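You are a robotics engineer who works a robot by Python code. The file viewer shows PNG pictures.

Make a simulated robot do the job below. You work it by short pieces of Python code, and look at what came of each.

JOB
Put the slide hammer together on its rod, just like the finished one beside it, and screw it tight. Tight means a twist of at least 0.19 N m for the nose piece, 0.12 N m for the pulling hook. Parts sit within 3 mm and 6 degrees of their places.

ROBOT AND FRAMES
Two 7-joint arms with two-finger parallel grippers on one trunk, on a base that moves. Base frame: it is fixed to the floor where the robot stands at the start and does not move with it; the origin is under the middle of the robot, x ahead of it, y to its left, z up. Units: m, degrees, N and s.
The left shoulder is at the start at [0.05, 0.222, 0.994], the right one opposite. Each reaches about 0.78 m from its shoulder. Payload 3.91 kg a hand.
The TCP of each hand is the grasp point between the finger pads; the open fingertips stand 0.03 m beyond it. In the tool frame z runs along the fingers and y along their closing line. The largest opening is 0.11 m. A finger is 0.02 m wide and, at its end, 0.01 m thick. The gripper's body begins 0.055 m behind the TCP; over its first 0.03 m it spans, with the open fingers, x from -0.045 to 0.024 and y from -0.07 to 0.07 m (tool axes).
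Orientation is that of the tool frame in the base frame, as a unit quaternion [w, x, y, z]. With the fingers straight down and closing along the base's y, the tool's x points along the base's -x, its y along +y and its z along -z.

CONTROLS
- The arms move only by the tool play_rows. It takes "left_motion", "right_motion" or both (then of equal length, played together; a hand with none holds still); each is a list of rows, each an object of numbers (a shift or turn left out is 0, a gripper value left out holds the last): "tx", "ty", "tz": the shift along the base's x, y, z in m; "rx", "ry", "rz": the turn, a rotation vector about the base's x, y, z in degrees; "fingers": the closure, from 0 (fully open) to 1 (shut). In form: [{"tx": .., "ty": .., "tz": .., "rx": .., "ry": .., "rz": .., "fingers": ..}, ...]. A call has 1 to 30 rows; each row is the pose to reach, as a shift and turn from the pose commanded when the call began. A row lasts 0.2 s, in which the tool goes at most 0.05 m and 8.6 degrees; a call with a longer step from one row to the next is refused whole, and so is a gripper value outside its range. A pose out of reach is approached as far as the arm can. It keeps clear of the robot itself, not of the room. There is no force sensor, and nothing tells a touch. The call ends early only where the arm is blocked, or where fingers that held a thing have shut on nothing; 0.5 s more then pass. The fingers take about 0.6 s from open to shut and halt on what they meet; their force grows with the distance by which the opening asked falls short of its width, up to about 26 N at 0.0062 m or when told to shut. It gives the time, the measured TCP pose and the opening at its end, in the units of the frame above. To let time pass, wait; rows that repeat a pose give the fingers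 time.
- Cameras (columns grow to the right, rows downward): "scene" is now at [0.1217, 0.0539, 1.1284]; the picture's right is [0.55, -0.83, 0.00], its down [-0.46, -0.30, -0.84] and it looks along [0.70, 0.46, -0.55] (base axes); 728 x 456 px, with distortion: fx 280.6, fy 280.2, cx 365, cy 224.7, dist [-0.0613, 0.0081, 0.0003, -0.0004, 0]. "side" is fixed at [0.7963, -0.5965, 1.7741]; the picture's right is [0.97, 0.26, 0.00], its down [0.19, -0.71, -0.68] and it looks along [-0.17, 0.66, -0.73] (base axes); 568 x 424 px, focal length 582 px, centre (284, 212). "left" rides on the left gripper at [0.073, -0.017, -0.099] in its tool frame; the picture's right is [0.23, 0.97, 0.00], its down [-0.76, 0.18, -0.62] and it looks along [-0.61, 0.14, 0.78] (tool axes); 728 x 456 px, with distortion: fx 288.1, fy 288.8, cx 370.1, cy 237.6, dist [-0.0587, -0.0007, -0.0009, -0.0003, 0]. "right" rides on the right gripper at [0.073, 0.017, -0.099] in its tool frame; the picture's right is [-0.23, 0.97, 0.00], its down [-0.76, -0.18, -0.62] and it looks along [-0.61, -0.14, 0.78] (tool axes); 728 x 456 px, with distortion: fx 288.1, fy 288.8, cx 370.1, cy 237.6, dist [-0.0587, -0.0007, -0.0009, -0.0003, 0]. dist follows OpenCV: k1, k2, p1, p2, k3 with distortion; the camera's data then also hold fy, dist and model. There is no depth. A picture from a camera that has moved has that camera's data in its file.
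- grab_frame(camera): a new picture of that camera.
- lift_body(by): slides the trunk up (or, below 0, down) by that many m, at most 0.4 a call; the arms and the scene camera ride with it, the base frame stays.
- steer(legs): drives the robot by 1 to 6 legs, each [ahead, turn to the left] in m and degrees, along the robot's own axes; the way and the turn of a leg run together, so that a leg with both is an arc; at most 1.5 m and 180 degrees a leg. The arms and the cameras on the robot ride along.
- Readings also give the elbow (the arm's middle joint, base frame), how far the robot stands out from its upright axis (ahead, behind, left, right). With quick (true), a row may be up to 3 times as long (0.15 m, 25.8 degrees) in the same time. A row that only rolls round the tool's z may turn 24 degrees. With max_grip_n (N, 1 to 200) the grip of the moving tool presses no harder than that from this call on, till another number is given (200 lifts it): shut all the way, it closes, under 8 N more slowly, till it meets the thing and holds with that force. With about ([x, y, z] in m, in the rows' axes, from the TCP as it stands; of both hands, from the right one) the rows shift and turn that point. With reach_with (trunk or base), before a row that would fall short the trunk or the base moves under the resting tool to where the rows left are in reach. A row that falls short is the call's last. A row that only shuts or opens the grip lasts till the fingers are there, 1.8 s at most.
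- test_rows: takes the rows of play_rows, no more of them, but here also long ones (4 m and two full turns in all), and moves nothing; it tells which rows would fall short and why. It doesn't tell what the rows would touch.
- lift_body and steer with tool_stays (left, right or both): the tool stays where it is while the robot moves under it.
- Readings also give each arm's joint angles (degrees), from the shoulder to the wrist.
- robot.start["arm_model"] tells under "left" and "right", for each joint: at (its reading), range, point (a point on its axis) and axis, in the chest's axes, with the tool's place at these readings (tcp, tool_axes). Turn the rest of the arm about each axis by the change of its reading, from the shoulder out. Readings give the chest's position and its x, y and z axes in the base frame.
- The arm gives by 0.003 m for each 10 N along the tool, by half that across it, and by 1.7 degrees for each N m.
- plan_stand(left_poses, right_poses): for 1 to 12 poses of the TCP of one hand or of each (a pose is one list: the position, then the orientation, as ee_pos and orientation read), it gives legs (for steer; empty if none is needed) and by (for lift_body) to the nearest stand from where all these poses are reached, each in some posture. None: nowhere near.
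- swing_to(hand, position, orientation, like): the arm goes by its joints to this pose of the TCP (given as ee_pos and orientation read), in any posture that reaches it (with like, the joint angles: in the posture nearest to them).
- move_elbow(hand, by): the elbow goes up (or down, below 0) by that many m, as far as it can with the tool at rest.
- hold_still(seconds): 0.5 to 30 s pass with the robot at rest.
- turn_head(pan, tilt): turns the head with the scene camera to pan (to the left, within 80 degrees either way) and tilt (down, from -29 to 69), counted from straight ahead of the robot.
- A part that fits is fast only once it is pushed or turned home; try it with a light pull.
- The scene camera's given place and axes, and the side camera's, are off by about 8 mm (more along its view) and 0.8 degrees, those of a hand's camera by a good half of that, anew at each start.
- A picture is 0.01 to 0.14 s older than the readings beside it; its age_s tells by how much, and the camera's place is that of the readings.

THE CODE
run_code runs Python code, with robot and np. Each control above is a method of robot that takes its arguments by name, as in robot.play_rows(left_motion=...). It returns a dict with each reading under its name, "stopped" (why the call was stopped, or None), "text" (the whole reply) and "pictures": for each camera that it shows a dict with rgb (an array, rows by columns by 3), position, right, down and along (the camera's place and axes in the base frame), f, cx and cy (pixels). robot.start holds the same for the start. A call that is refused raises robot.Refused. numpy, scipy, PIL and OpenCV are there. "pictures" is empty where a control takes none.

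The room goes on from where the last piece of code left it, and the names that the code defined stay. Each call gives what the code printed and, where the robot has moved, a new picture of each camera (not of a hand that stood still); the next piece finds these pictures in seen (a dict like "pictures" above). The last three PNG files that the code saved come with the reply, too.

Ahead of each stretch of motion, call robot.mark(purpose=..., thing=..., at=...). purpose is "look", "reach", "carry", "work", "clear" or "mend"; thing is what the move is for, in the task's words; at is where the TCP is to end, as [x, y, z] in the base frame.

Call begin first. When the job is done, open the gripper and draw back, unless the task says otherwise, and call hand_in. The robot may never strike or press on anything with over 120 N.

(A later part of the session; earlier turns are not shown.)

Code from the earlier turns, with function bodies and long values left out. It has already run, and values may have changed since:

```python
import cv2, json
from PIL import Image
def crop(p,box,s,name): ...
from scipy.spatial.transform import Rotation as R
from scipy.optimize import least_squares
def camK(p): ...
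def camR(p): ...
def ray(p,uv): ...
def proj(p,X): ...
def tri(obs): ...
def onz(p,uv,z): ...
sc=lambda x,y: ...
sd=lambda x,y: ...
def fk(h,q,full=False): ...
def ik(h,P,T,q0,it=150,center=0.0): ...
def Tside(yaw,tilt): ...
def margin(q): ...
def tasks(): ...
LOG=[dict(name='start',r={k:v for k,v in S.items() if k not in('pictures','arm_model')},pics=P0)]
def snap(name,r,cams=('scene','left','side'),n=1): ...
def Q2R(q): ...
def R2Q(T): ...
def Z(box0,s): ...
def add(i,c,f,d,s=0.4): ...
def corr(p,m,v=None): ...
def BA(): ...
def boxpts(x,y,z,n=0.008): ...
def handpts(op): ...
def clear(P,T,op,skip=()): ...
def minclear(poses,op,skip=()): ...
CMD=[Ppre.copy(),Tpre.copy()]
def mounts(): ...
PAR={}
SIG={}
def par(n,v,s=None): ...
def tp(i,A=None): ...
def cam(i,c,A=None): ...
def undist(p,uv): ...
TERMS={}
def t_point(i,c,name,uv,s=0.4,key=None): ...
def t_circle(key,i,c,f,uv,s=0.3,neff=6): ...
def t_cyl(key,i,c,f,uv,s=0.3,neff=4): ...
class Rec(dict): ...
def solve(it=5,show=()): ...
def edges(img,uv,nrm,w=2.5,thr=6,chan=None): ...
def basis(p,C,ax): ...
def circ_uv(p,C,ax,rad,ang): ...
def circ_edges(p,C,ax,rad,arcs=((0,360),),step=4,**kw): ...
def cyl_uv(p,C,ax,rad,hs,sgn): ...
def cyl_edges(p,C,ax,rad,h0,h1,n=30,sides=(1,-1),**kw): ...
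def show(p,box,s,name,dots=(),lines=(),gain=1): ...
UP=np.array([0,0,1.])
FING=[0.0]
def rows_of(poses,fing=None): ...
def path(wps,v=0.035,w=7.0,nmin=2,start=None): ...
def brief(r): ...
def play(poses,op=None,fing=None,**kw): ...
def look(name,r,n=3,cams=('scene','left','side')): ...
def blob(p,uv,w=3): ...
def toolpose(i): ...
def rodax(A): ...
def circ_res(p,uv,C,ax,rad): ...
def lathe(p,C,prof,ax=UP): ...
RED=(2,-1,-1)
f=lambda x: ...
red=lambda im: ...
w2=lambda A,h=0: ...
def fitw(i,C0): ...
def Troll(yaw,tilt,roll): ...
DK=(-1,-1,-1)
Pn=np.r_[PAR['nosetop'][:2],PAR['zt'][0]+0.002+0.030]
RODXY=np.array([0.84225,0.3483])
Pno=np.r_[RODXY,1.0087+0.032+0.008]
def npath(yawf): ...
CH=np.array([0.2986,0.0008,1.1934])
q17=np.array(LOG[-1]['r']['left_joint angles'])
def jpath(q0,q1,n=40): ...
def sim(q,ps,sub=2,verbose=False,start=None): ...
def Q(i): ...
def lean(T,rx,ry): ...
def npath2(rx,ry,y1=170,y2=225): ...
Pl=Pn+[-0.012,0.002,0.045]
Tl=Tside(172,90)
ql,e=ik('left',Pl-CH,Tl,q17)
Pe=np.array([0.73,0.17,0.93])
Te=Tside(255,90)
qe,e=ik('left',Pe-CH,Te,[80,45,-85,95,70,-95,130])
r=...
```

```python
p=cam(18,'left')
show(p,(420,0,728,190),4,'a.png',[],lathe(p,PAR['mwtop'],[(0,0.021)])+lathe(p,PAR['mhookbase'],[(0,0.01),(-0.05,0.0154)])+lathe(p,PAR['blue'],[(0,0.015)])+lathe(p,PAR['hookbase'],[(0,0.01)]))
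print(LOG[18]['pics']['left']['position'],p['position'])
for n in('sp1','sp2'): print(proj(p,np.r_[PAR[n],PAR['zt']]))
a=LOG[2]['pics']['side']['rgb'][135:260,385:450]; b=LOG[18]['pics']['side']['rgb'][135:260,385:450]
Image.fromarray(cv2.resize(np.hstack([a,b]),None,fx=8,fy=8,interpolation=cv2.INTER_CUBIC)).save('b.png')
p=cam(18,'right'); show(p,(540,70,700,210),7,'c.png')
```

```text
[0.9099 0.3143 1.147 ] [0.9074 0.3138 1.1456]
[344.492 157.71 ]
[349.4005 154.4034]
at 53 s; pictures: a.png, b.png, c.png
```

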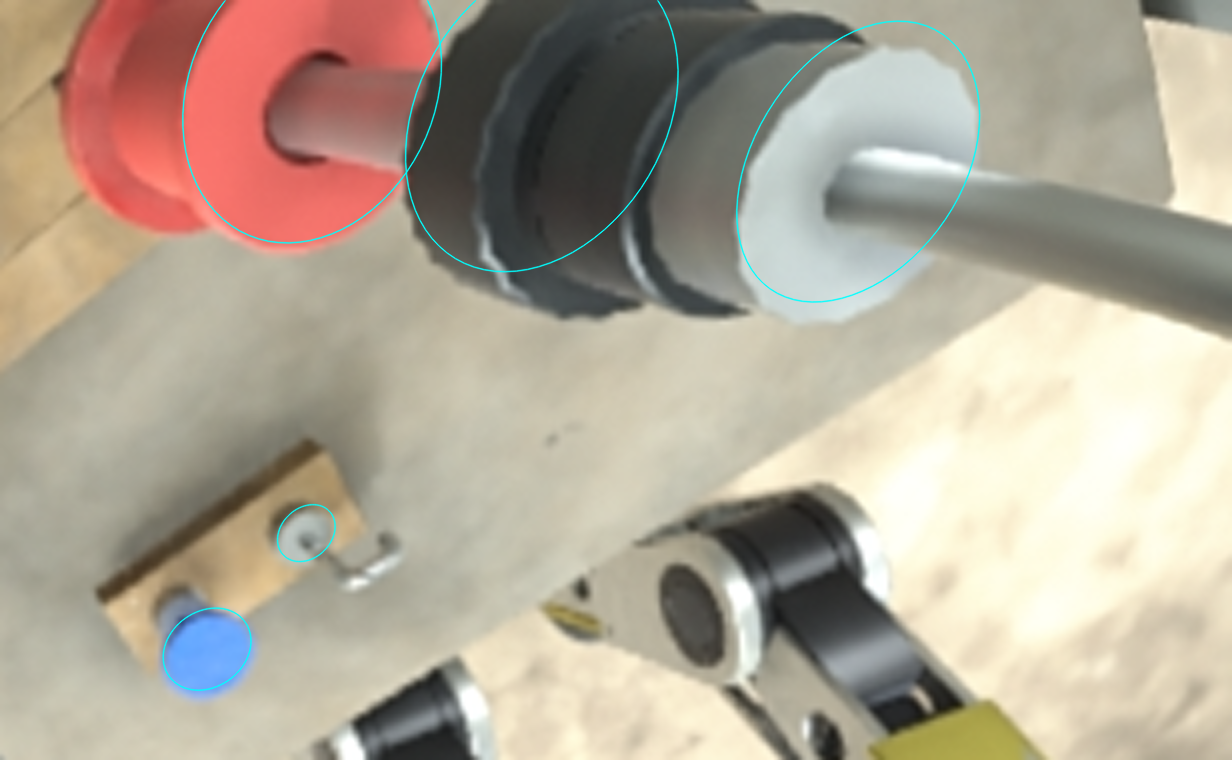

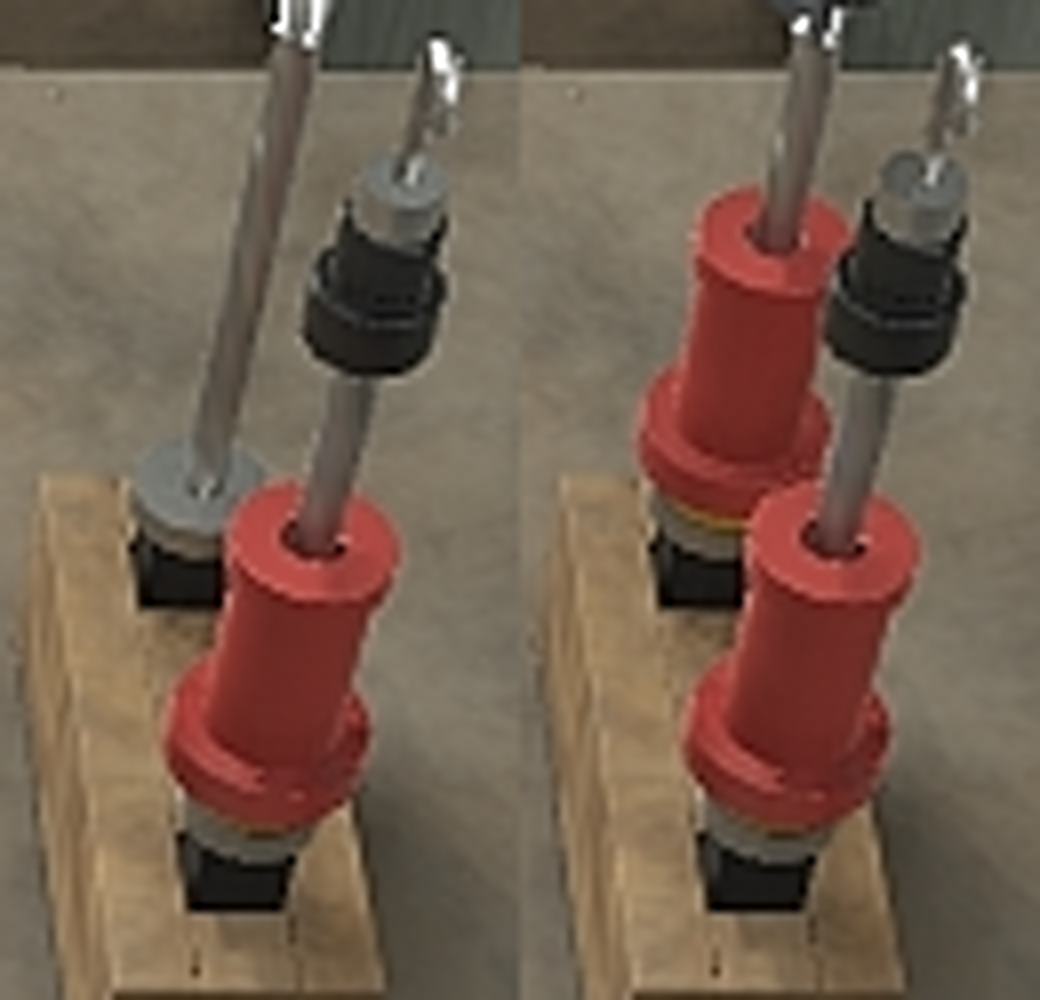

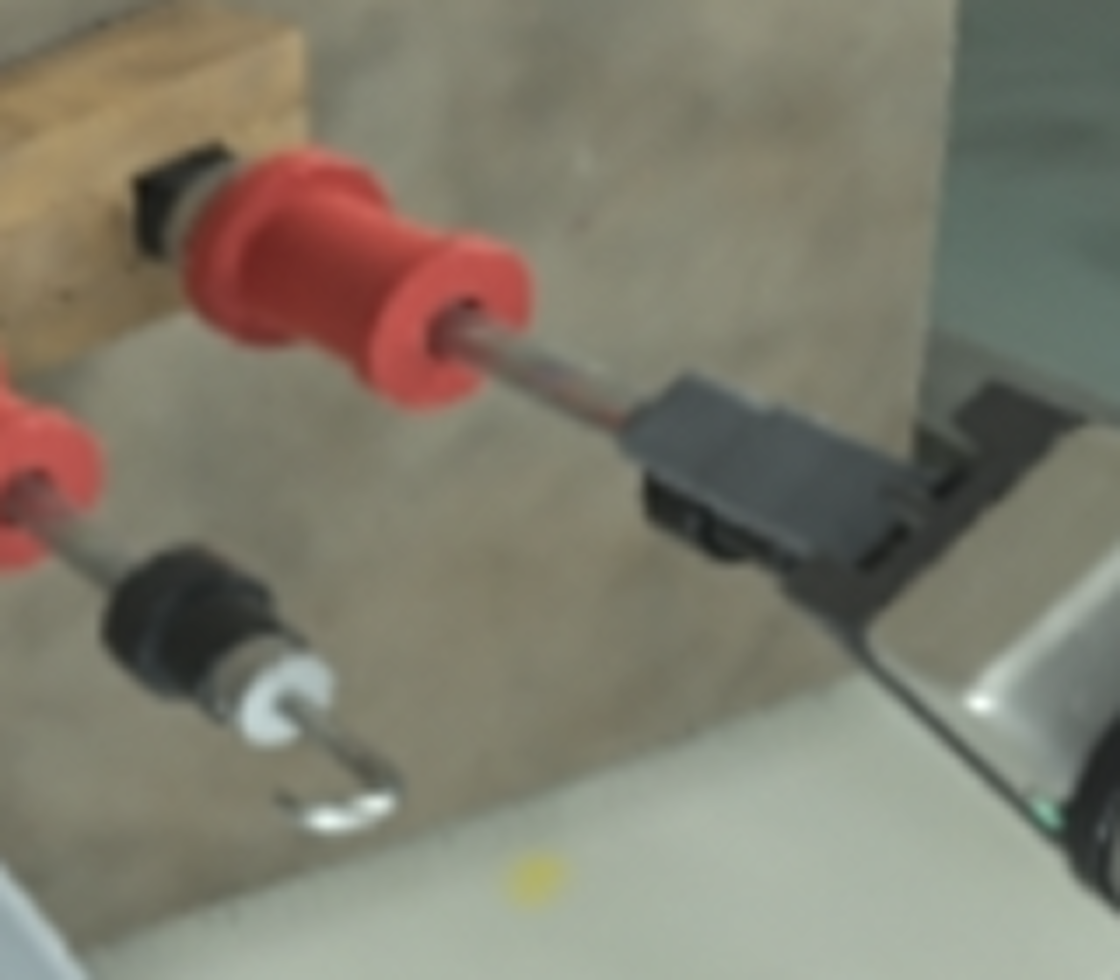

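```python
SIG['v18_left'][:3]=0.0008
p=cam(18,'left'); PAR['v18_left'][:3]=[0.0015,-0.0005,0]; p=cam(18,'left')
par('w3',RODXY,0.0006)
def obs_top(i):
    p=cam(i,'left'); out=[]
    e=circ_edges(p,np.r_[PAR['w3'],PAR['mwtop'][2]],UP,0.021,arcs=((85,150),(210,275)),chan=RED,w=3); out.append(e)
    t_circle('w3_%d'%i,i,'left',lambda A:(np.r_[A['w3'],A['mwtop'][2]-0.0004],UP,A['wt_r']),e,neff=4)
    return out
E=obs_top(18)
TERMS['w3rod']=lambda A:(A['w3']-0.5*(A['collar'][:2]+A['rodtop'][:2]))/0.0003; SIG['w3'][:]=0.01
e=circ_edges(p,PAR['mhookbase'],UP,0.01,arcs=((-150,150),),w=4,chan=(1,1,1)); t_circle('mh18',18,'left',lambda A:(A['mhookbase'],UP,A['hub_r']),e,s=0.6); E.append(e)
e=circ_edges(p,PAR['mwtop'],UP,0.021,arcs=((-130,130),),w=3,thr=3); t_circle('mw18',18,'left',lambda A:(A['mwtop'],UP,A['wt_r']),e,s=0.5,neff=3); E.append(e)
e=circ_edges(p,PAR['blue'],UP,0.015,arcs=((60,300),),w=3,chan=(-1,0,1)); t_circle('bl18',18,'left',lambda A:(A['blue'],UP,A['blue_r']),e,s=0.4,neff=3); E.append(e)
a=blob(p,blob(p,(345,158.5))); t_point(18,'left',lambda A:np.r_[A['sp1'],A['zt']],a,0.3,key=('sp1',18)); E.append(np.array([a]))
solve(show=['m_left','fz','rodtop','collar','w3','mhookbase','mnb','v18_left','v8_left'])
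def fitnose(i,C0=np.array([0,0,-0.005])):
    pt=cam(0,'tool'); pt['rgb']=LOG[i]['pics']['left']['rgb']; ax=np.array([0,0,-1.])
    ea=circ_edges(pt,C0,ax,0.012,arcs=((120,240),),w=3); eb=circ_edges(pt,C0-0.037*ax,ax,0.0154,arcs=((-65,65),),chan=DK,w=3); ec=circ_edges(pt,C0,ax,0.0115,arcs=((-70,70),),chan=(1,1,1),w=3)
    ed=circ_edges(pt,C0,ax,0.005,step=10,chan=DK,w=2)
    f=lambda x:np.r_[circ_res(pt,ea,x[:3]-0.0004*ax,ax,0.012),circ_res(pt,eb,x[:3]-0.0367*ax,ax,0.0154),circ_res(pt,ec,x[:3],ax,0.0116)]*1e3
    s=least_squares(f,C0,loss='soft_l1',f_scale=0.1,x_scale=1e-3); print('nose top in tool',s.x*1e3,s.fun.std()); return s.x,[ea,eb,ec]
Cn,e=fitnose(18); P,T=tp(18); print('nose bottom',(P+T@(Cn+[0,0,0.037]))*1e3,'assumed centred',(P+T@[0,0,0.032])*1e3)
show(cam(18,'left'),(300,0,700,280),3,'a.png',E+e)
```

```text
chi 170.1 [('nh16', 9.5), ('n16', 7.3), ('wh6', 6.0), ('nh11', 5.0)]
m_left [ 1.38 -0.13  1.85  4.67 -2.14 -1.51] +- [0.17 0.27 0.52 0.83 0.72 0.83]
fz [29.31] +- [0.37]
rodtop [ 841.9   348.44 1009.49] +- [0.38 0.21 0.63]
collar [841.78 348.44 827.9 ] +- [0.39 0.21 0.61]
w3 [841.77 348.79] +- [0.39 0.28]
mhookbase [ 866.52  241.27 1044.51] +- [0.35 0.29 0.49]
mnb [994.54] +- [0.58]
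v18_left [ 0.81 -0.34 -0.72  0.11  0.12  0.04] +- [0.49 0.31 0.39 0.74 0.72 0.75]
v8_left [ 0.18  0.61  0.09  0.26 -0.1   0.28] +- [0.19 0.2  0.23 0.7  0.73 0.72]
nose top in tool [ 0.7517 -0.1149 -7.2208] 0.2118922538789586
nose bottom [ 843.7957  347.3934 1017.9851] assumed centred [ 843.1461  347.785  1015.7635]
at 53 s; pictures: a.png
```

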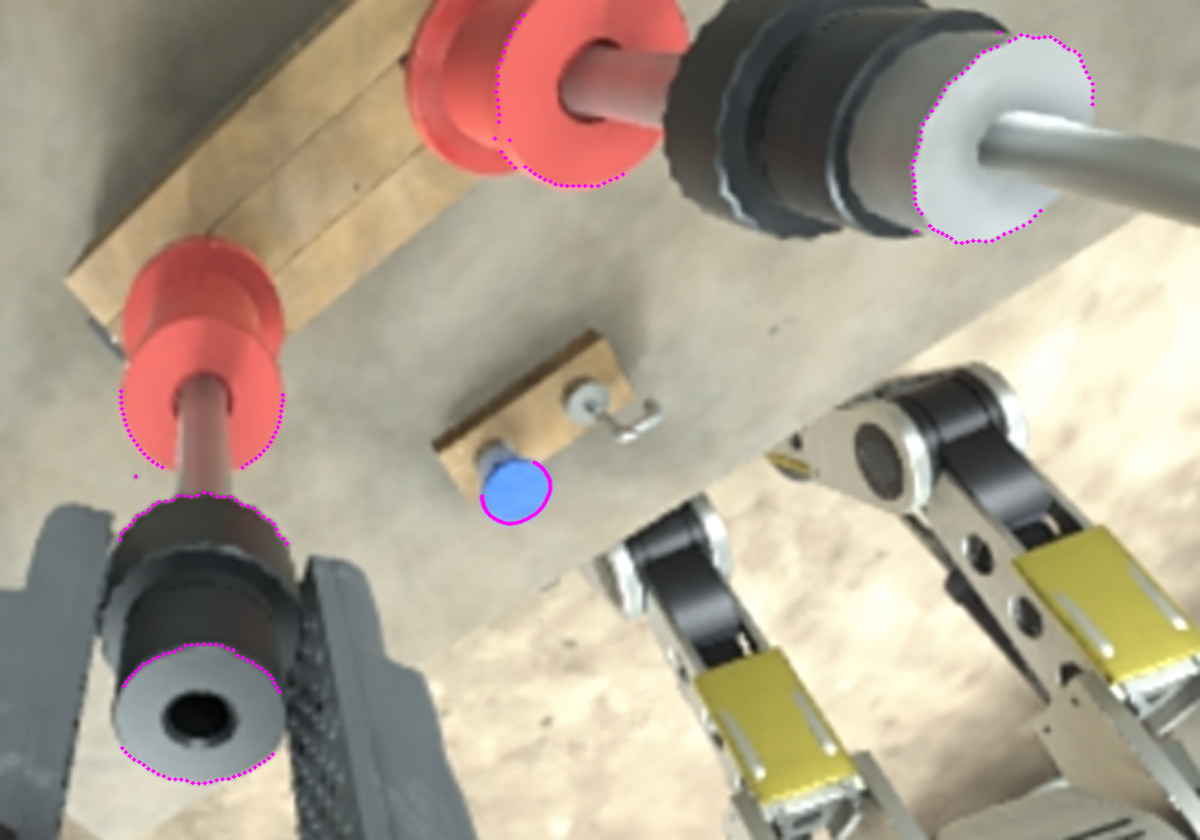

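```python
def loc(i,feats=('w3','hub','mw','blue'),pic=None):
    k='v%d_left'%i; tp(i); SIG[k][:3]=[0.001,0.001,0.004]; E=[]
    for it in range(2):
        p=cam(i,'left'); fs=[]; E=[]
        if 'w3' in feats:
            C=np.r_[PAR['w3'],PAR['mwtop'][2]-0.0004]; fs.append((circ_edges(p,C,UP,0.021,arcs=((85,140),(220,275)),chan=RED,w=4),C,PAR['wt_r'][0]))
        if 'hub' in feats: fs.append((circ_edges(p,PAR['mhookbase'],UP,0.01,arcs=((-150,150),),w=9 if it==0 else 3,chan=(1,1,1)),PAR['mhookbase'],PAR['hub_r'][0]))
        if 'mw' in feats: fs.append((circ_edges(p,PAR['mwtop'],UP,0.021,arcs=((-130,130),),w=3,thr=3),PAR['mwtop'],PAR['wt_r'][0]))
        if 'blue' in feats: fs.append((circ_edges(p,PAR['blue'],UP,0.015,arcs=((60,300),),w=3,chan=(-1,0,1)),PAR['blue'],PAR['blue_r'][0]))
        fs=[a for a in fs if len(a[0])>5]
        def f(v):
            A=dict(PAR); A[k]=v; p=cam(i,'left',A)
            return np.r_[np.concatenate([circ_res(p,e,C,UP,rad)*288/np.linalg.norm(C-p['position'])/0.3*np.sqrt(4/len(e)) for e,C,rad in fs]),v/SIG[k]]
        PAR[k]=least_squares(f,PAR[k],loss='soft_l1',f_scale=0.6,x_scale=1e-3).x
    P,T=tp(i); print('view',i,'TCP',P*1e3,'minus cmd',(P-LOG[i]['cmd'][0])*1e3)
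    if pic: show(cam(i,'left'),(200,0,728,300),2,pic,[a[0] for a in fs])
    return P,T
def fkdev(i):
    r=LOG[i]['r']; P,T=fk('left',r['left_joint angles']); A=np.array(r['chest axes']).T; return (A@P+np.array(r['chest position'])-LOG[i]['cmd'][0])*1e3
loc(18); print(fkdev(18))
NXY=CMD[0][:2]+[-0.0011,0.0005]; T320=Tside(320,90); z0=CMD[0][2]
r=play(path([(np.r_[NXY,z0-0.003],T320),(np.r_[NXY,z0-0.013],T320)],v=0.004)); i=look('non',r,n=3)
PAR['v%d_left'%i]=None; PAR.pop('v%d_left'%i); tp(i); PAR['v%d_left'%i][:3]=PAR['v18_left'][:3]
loc(i,pic='a.png'); fitnose(i); print(fkdev(i))
p=cam(i,'scene'); show(p,(320,165,425,250),10,'c.png')
```

```text
view 18 TCP [ 843.138   347.8542 1047.7022] minus cmd [ 0.888  -0.4458 -0.9978]
[-0.4593  0.0296 -1.5781]
stopped None t 55.0 pos [0.8408, 0.3493, 1.0333] err mm [-0.3  0.5 -2.4] rot err [-0.04 -0.11  0.01] open 0.0313 q [83.7, 46.2, -71.8, 67.6, 80.8, -100.8, 159.6] chest [0.2995, 0.0008, 1.191]
view 19
view 19 TCP [ 841.8504  348.4301 1034.5628] minus cmd [ 0.7004 -0.3699 -1.1372]
nose top in tool [ 0.7809 -0.1386 -7.2906] 0.21082513967956545
[-0.5486 -0.1523 -1.5035]
at 55 s; pictures: scene, left, side, a.png, c.png
```

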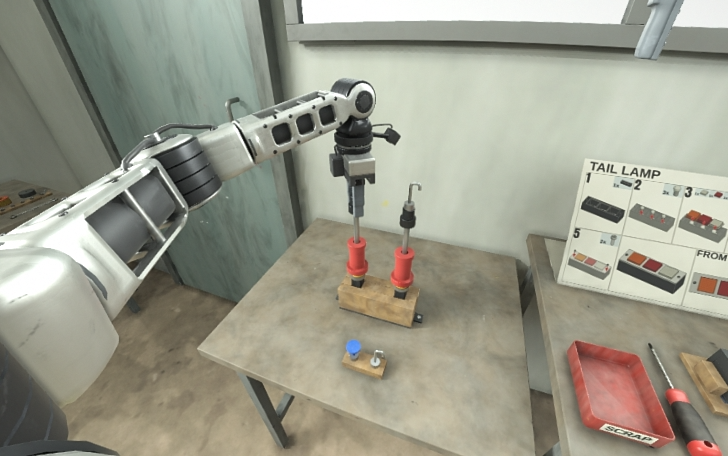

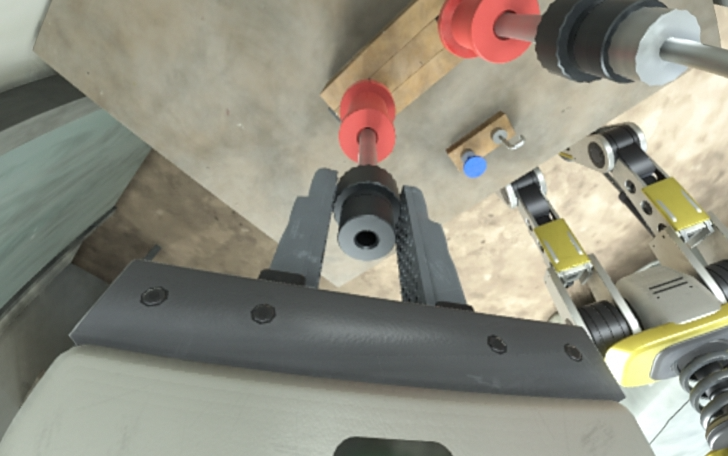

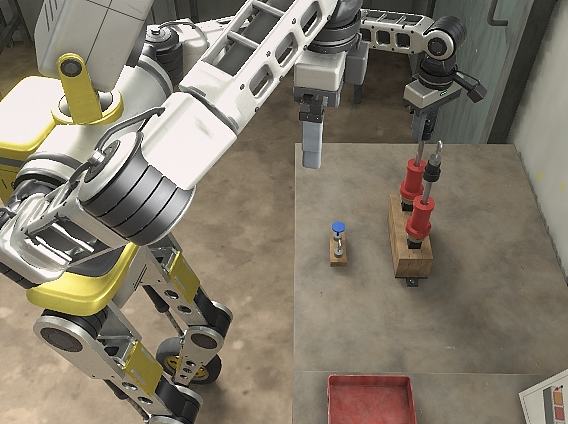

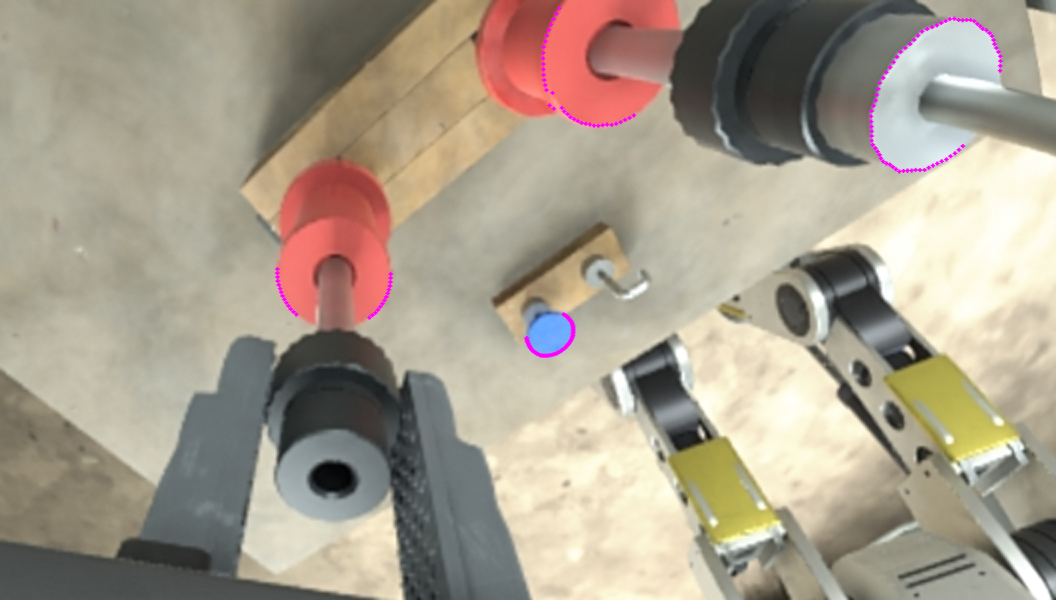

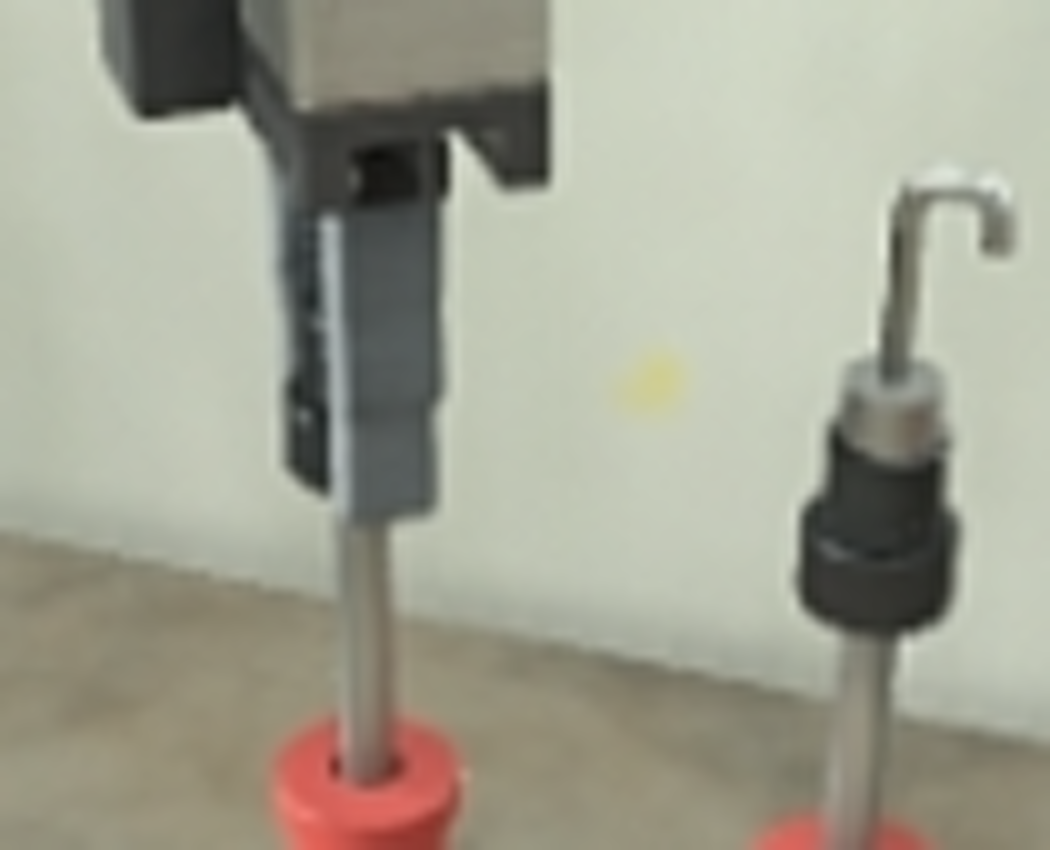

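```python
def step(name,r,prev,pic='a.png',**kw):
    i=look(name,r,n=3); tp(i); PAR['v%d_left'%i][:3]=PAR['v%d_left'%prev][:3]
    loc(i,pic=pic,**kw); print('fk',fkdev(i)); return i
r=play(path([(np.r_[NXY,CMD[0][2]-0.0065],T320)],v=0.004))
i=step('non2',r,19); _=fitnose(i)
```

```text
stopped None t 55.9 pos [0.8406, 0.3493, 1.0328] err mm [-0.5  0.5  3.6] rot err [-0.15 -0.07  0.01] open 0.0313 q [83.4, 46.3, -71.7, 67.6, 80.7, -100.5, 159.5] chest [0.2995, -0.0011, 1.1916]
view 20
view 20 TCP [ 841.6487  348.415  1032.8062] minus cmd [ 0.4987 -0.385   3.6062]
fk [-0.253  -1.2557  4.0332]
nose top in tool [ 0.7438 -0.1614 -7.1682] 0.20364526757090767
at 56 s; pictures: scene, side, a.png
```

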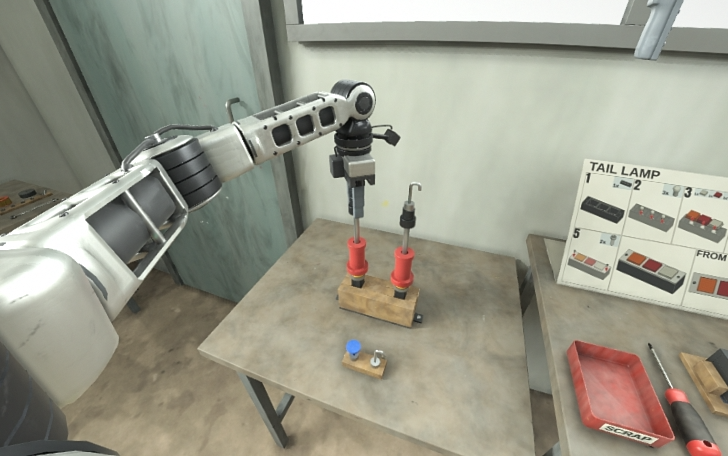

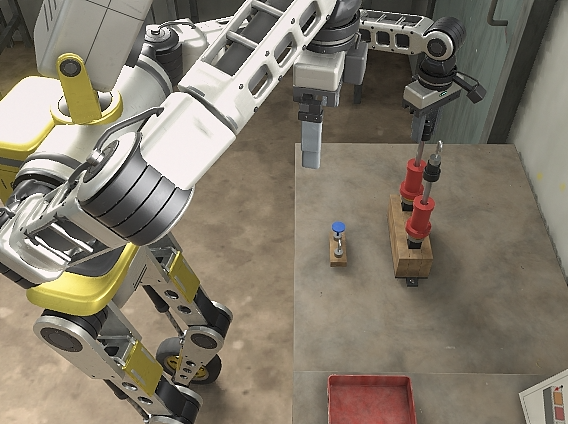

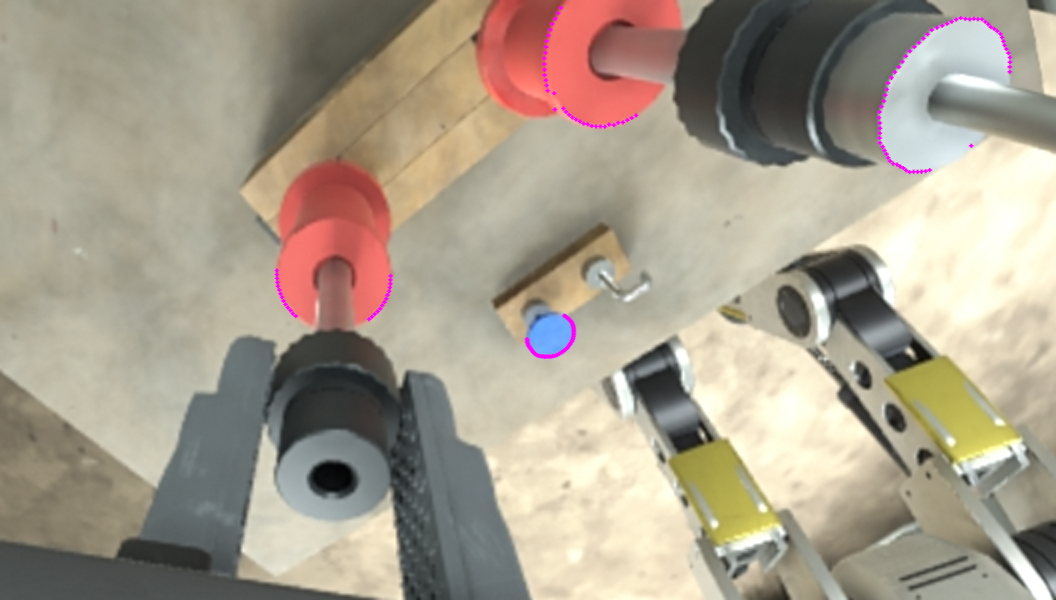

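```python
YAW=[320.0]
def roll(dyaw,dz=0,w=23.0,fing=None,test=False,**kw):
    n=int(np.ceil(abs(dyaw)/w+0.7)); sp=np.minimum(1,np.minimum(np.arange(n)+1,n-np.arange(n))/1.5); u=np.cumsum(sp)/sp.sum()
    rows=[dict(rz=float(dyaw*a),**({'tz':float(dz*a)} if dz else {})) for a in u]
    if fing is not None:
        for a in rows: a['fingers']=float(fing)
    if test: return robot.test_rows(left_motion=rows)['text']
    r=robot.play_rows(left_motion=rows,**kw)
    if fing is not None: FING[0]=fing
    YAW[0]+=dyaw; CMD[0]=CMD[0]+[0,0,dz]; CMD[1]=R.from_euler('z',dyaw,degrees=True).as_matrix()@CMD[1]; brief(r)
    if r['stopped']: print(r['text'])
    return r
print(minclear([(np.r_[RODXY,1.026],Tside(y,90)) for y in range(0,360,5)],0.05,skip=('nose',)))
print(roll(-324,test=True))
robot.mark(purpose='work',thing='nose piece',at=[float(NXY[0]),float(NXY[1]),1.026])
r=roll(-324)
i=step('nturn1',r,20,feats=('w3','blue','mw')); _=fitnose(i)
p=cam(i,'scene'); show(p,(320,165,425,250),10,'c.png')
```

```text
{'rod': 0.019, 'mw': 0.088, 'mtop': 0.038, 'mhook': 0.02, 'weight': 0.075}
every row is in reach
stopped None t 59.4 pos [0.8406, 0.3485, 1.0305] err mm [-0.5 -0.3  1.3] rot err [-0.01 -0.23 -0.24] open 0.0313 q [87.4, 47.2, -79.7, 67.9, 85.2, -97.0, -164.1] chest [0.3005, -0.0003, 1.1941]
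view 21
view 21 TCP [ 841.335   348.4222 1031.018 ] minus cmd [ 0.185  -0.3778  1.818 ]
fk [ 0.1943 -0.2073  2.9439]
nose top in tool [ 0.8183 -0.1051 -7.0467] 0.2459296045141584
at 59 s; pictures: scene, left, side, a.png, c.png
```

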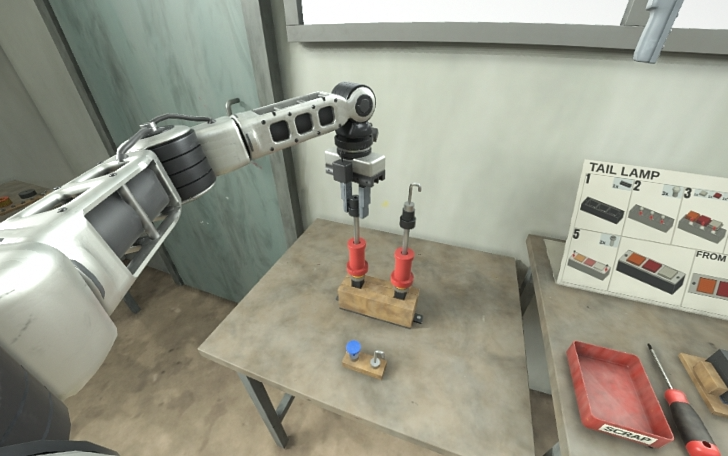

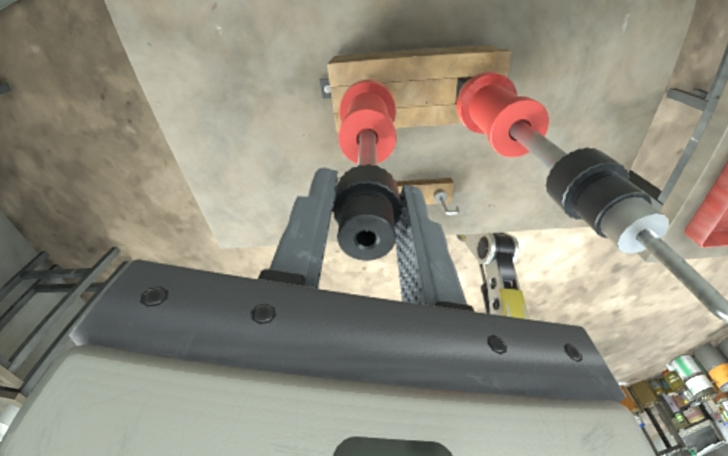

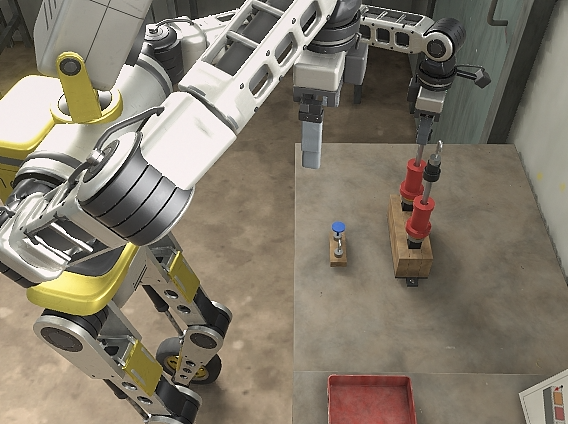

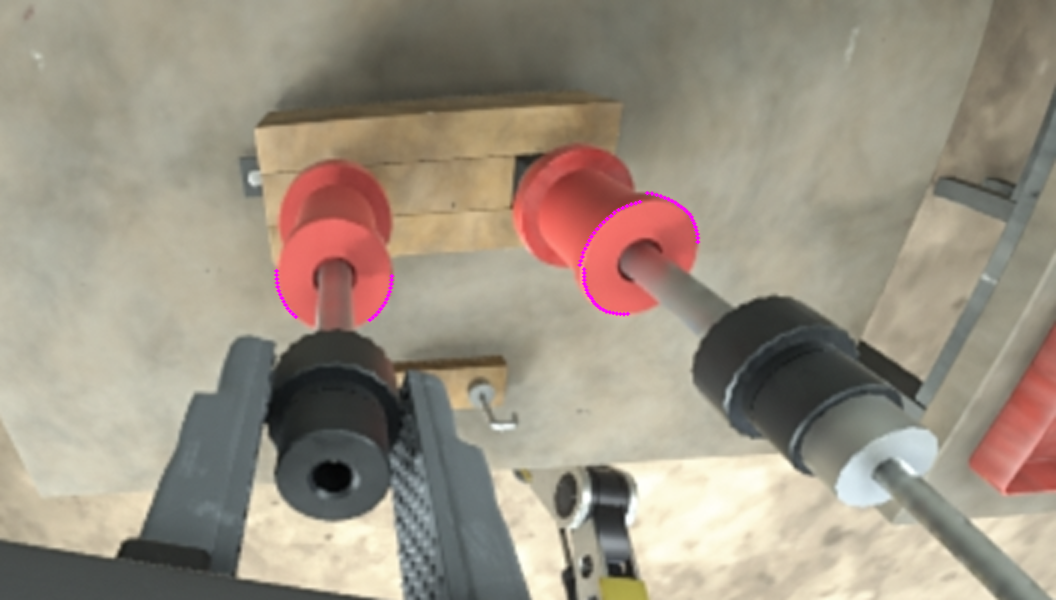

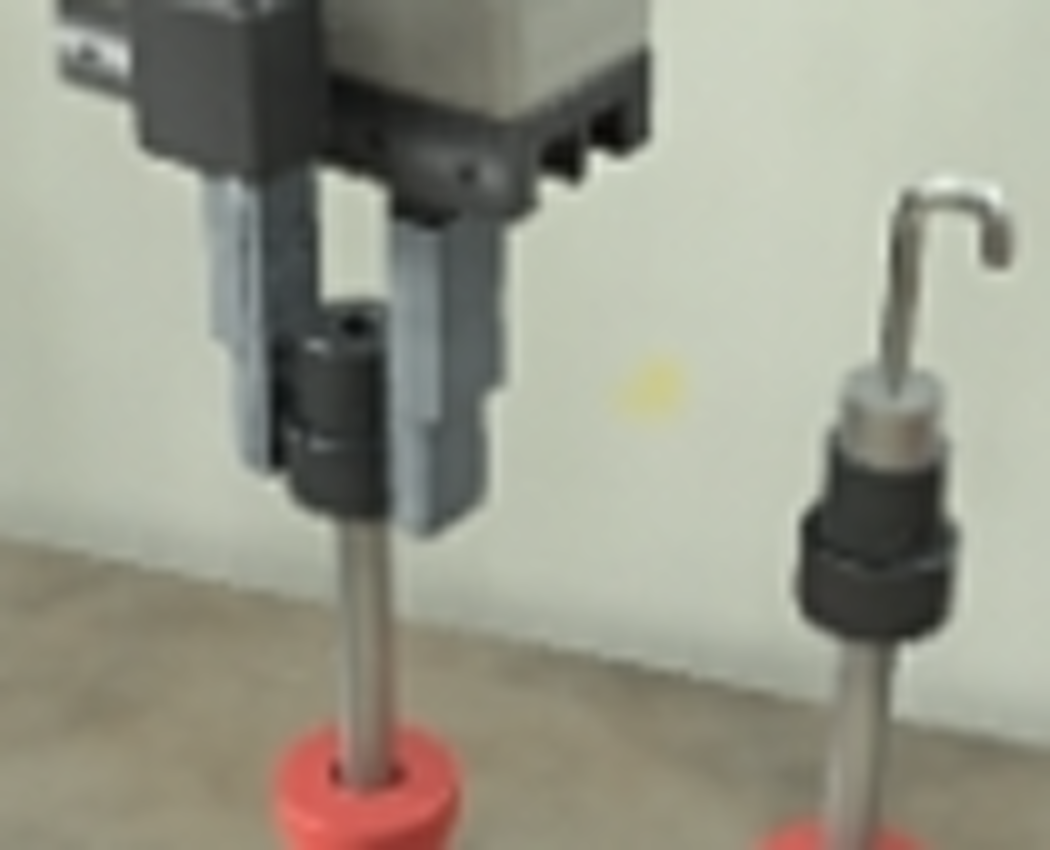

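```python
loc(21,feats=('w3','hub','mw'),pic='a.png')
p=cam(21,'left'); mb=PAR['mhookbase']
show(p,(530,130,700,280),6,'b.png',[],lathe(p,mb,[(0,0.01),(-0.012,0.012),(-0.032,0.0156),(-0.05,0.0156)]),gain=1.7)
P,T=tp(21); C=P+T@np.array([0,0,-0.0058])
show(p,(310,150,430,275),8,'c.png',[],lathe(p,C,[(0,0.012),(-0.020,0.0156),(-0.038,0.0156)]),gain=1.7); print(C,mb-[0,0,0.012])
```

```text
view 21 TCP [ 841.5835  348.4419 1030.9177] minus cmd [ 0.4335 -0.3581  1.7177]
[0.8416 0.3484 1.0367] [0.8665 0.2413 1.0325]
at 59 s; pictures: a.png, b.png, c.png
```

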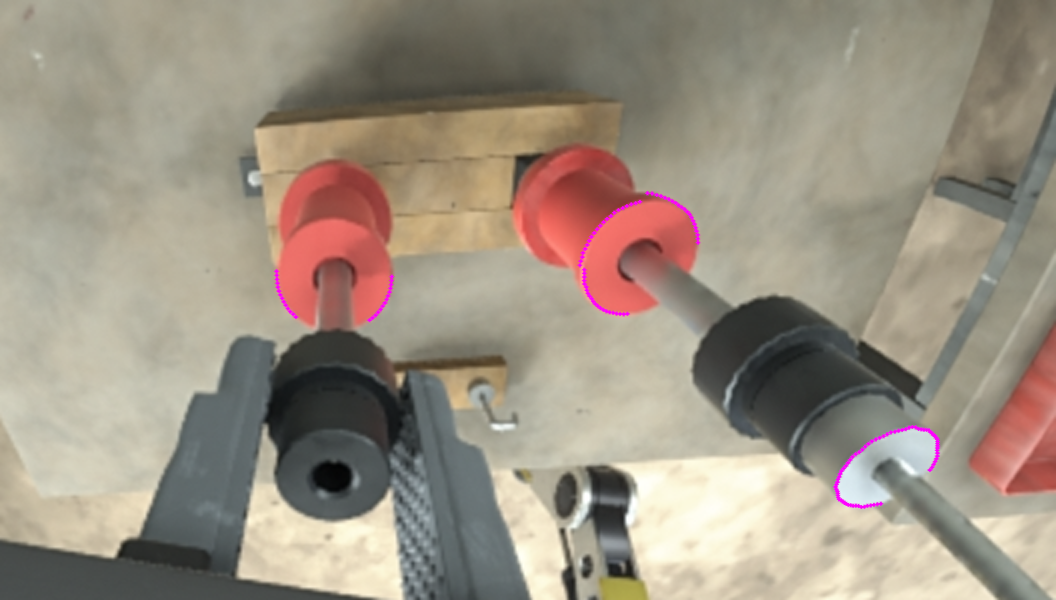

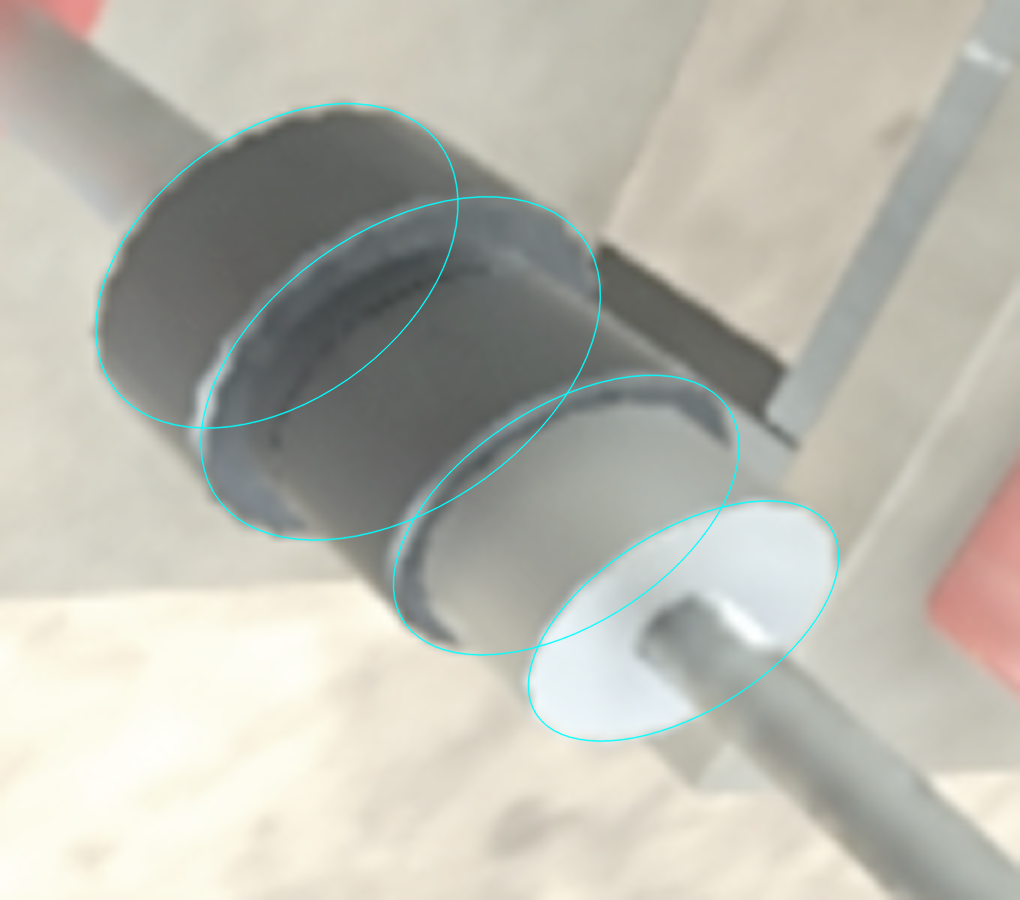

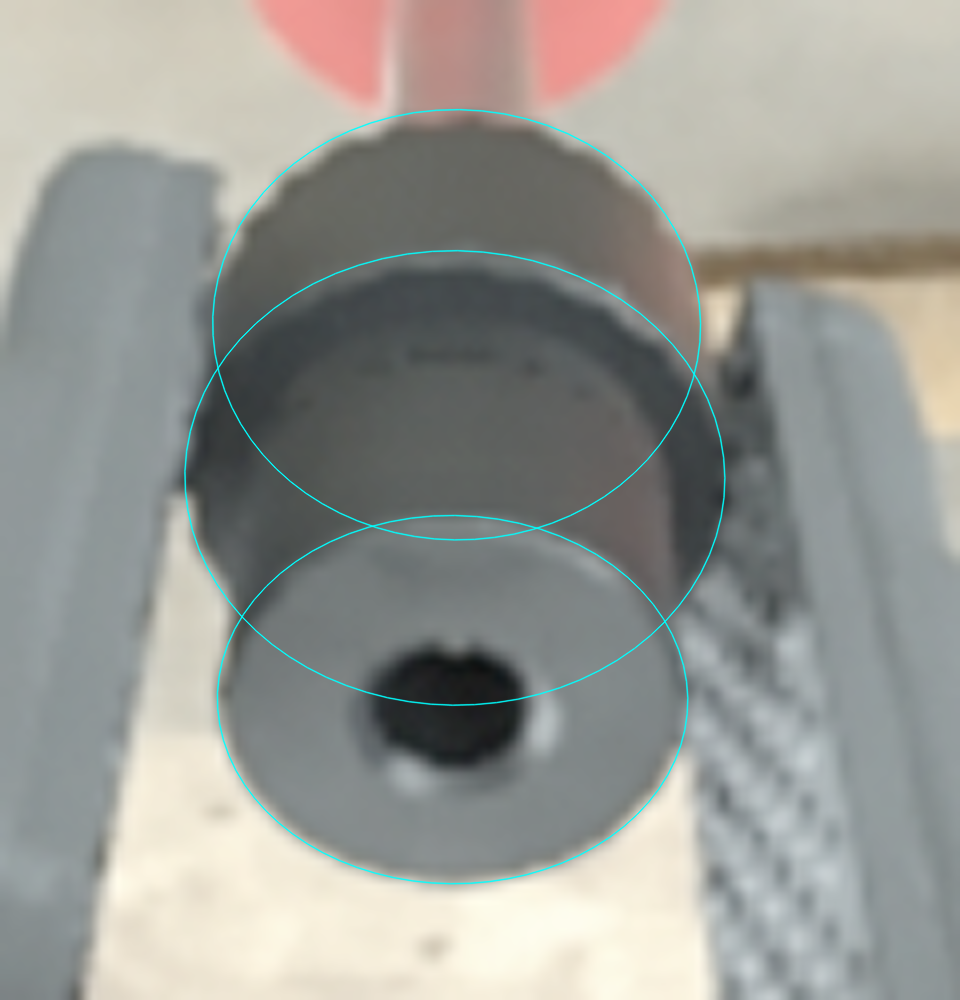

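```python
def stroke(op,ang,dz,back=None,name='s',fe=('w3','hub','mw'),**kw):
    play([(CMD[0],CMD[1])],op=op)
    r=roll(back or ang)
    if r['stopped']: return r
    r=play([(CMD[0],CMD[1])],fing=[1.0],**kw)
    i=step(name+'a',r,len(LOG)-1,pic='b.png',feats=fe)
    try: r=roll(-ang,dz)
    except robot.Refused as e:
        print('refused',e); r=roll(-ang)
    return r
r=stroke(0.044,324,-0.002,name='n2')
i=step('nturn2',r,len(LOG)-1,feats=('w3','hub','mw')); _=fitnose(i-1,np.array([0,0,-0.0075])); _=fitnose(i,np.array([0,0,-0.0075]))
p=cam(i,'scene'); show(p,(320,165,425,250),10,'c.png')
```

```text
stopped None t 60.2 pos [0.8422, 0.3501, 1.0292] err mm [ 1.   1.3 -0. ] rot err [-0.12 -0.11 -0.24] open 0.0443 q [87.1, 47.1, -79.8, 67.8, 85.1, -96.6, -164.3] chest [0.3009, -0.0001, 1.1941]
stopped None t 63.6 pos [0.8405, 0.3495, 1.0288] err mm [-0.6  0.7 -0.4] rot err [0.15 0.07 0.01] open 0.0443 q [82.3, 46.2, -70.9, 67.7, 79.8, -100.4, 159.6] chest [0.3008, -0.0001, 1.1936]
stopped None t 64.2 pos [0.8403, 0.3492, 1.0288] err mm [-0.8  0.4 -0.4] rot err [ 0.15  0.07 -0.13] open 0.0315 q [82.3, 46.3, -70.9, 67.8, 79.9, -100.4, 159.6] chest [0.3008, -0.0001, 1.1936]
view 22
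view 22 TCP [ 841.735   348.6025 1028.2116] minus cmd [ 0.585  -0.1975 -0.9884]
fk [0.3678 0.2115 0.1039]
stopped None t 67.7 pos [0.8411, 0.3483, 1.0268] err mm [-0.  -0.5 -0.4] rot err [ 0.12  0.23 -0.24] open 0.0315 q [87.1, 47.0, -79.9, 67.7, 85.1, -96.8, -164.1] chest [0.3008, -0.0001, 1.1938]
view 23
view 23 TCP [ 842.0536  348.4712 1026.6715] minus cmd [ 0.9036 -0.3288 -0.5285]
fk [ 0.5473 -0.465   0.7036]
nose top in tool [  0.9234  -0.192  -10.4273] 0.2229633993777585
nose top in tool [  0.8782  -0.123  -10.0141] 0.22640732836114194
at 68 s; pictures: scene, left, side, b.png, a.png, c.png
```

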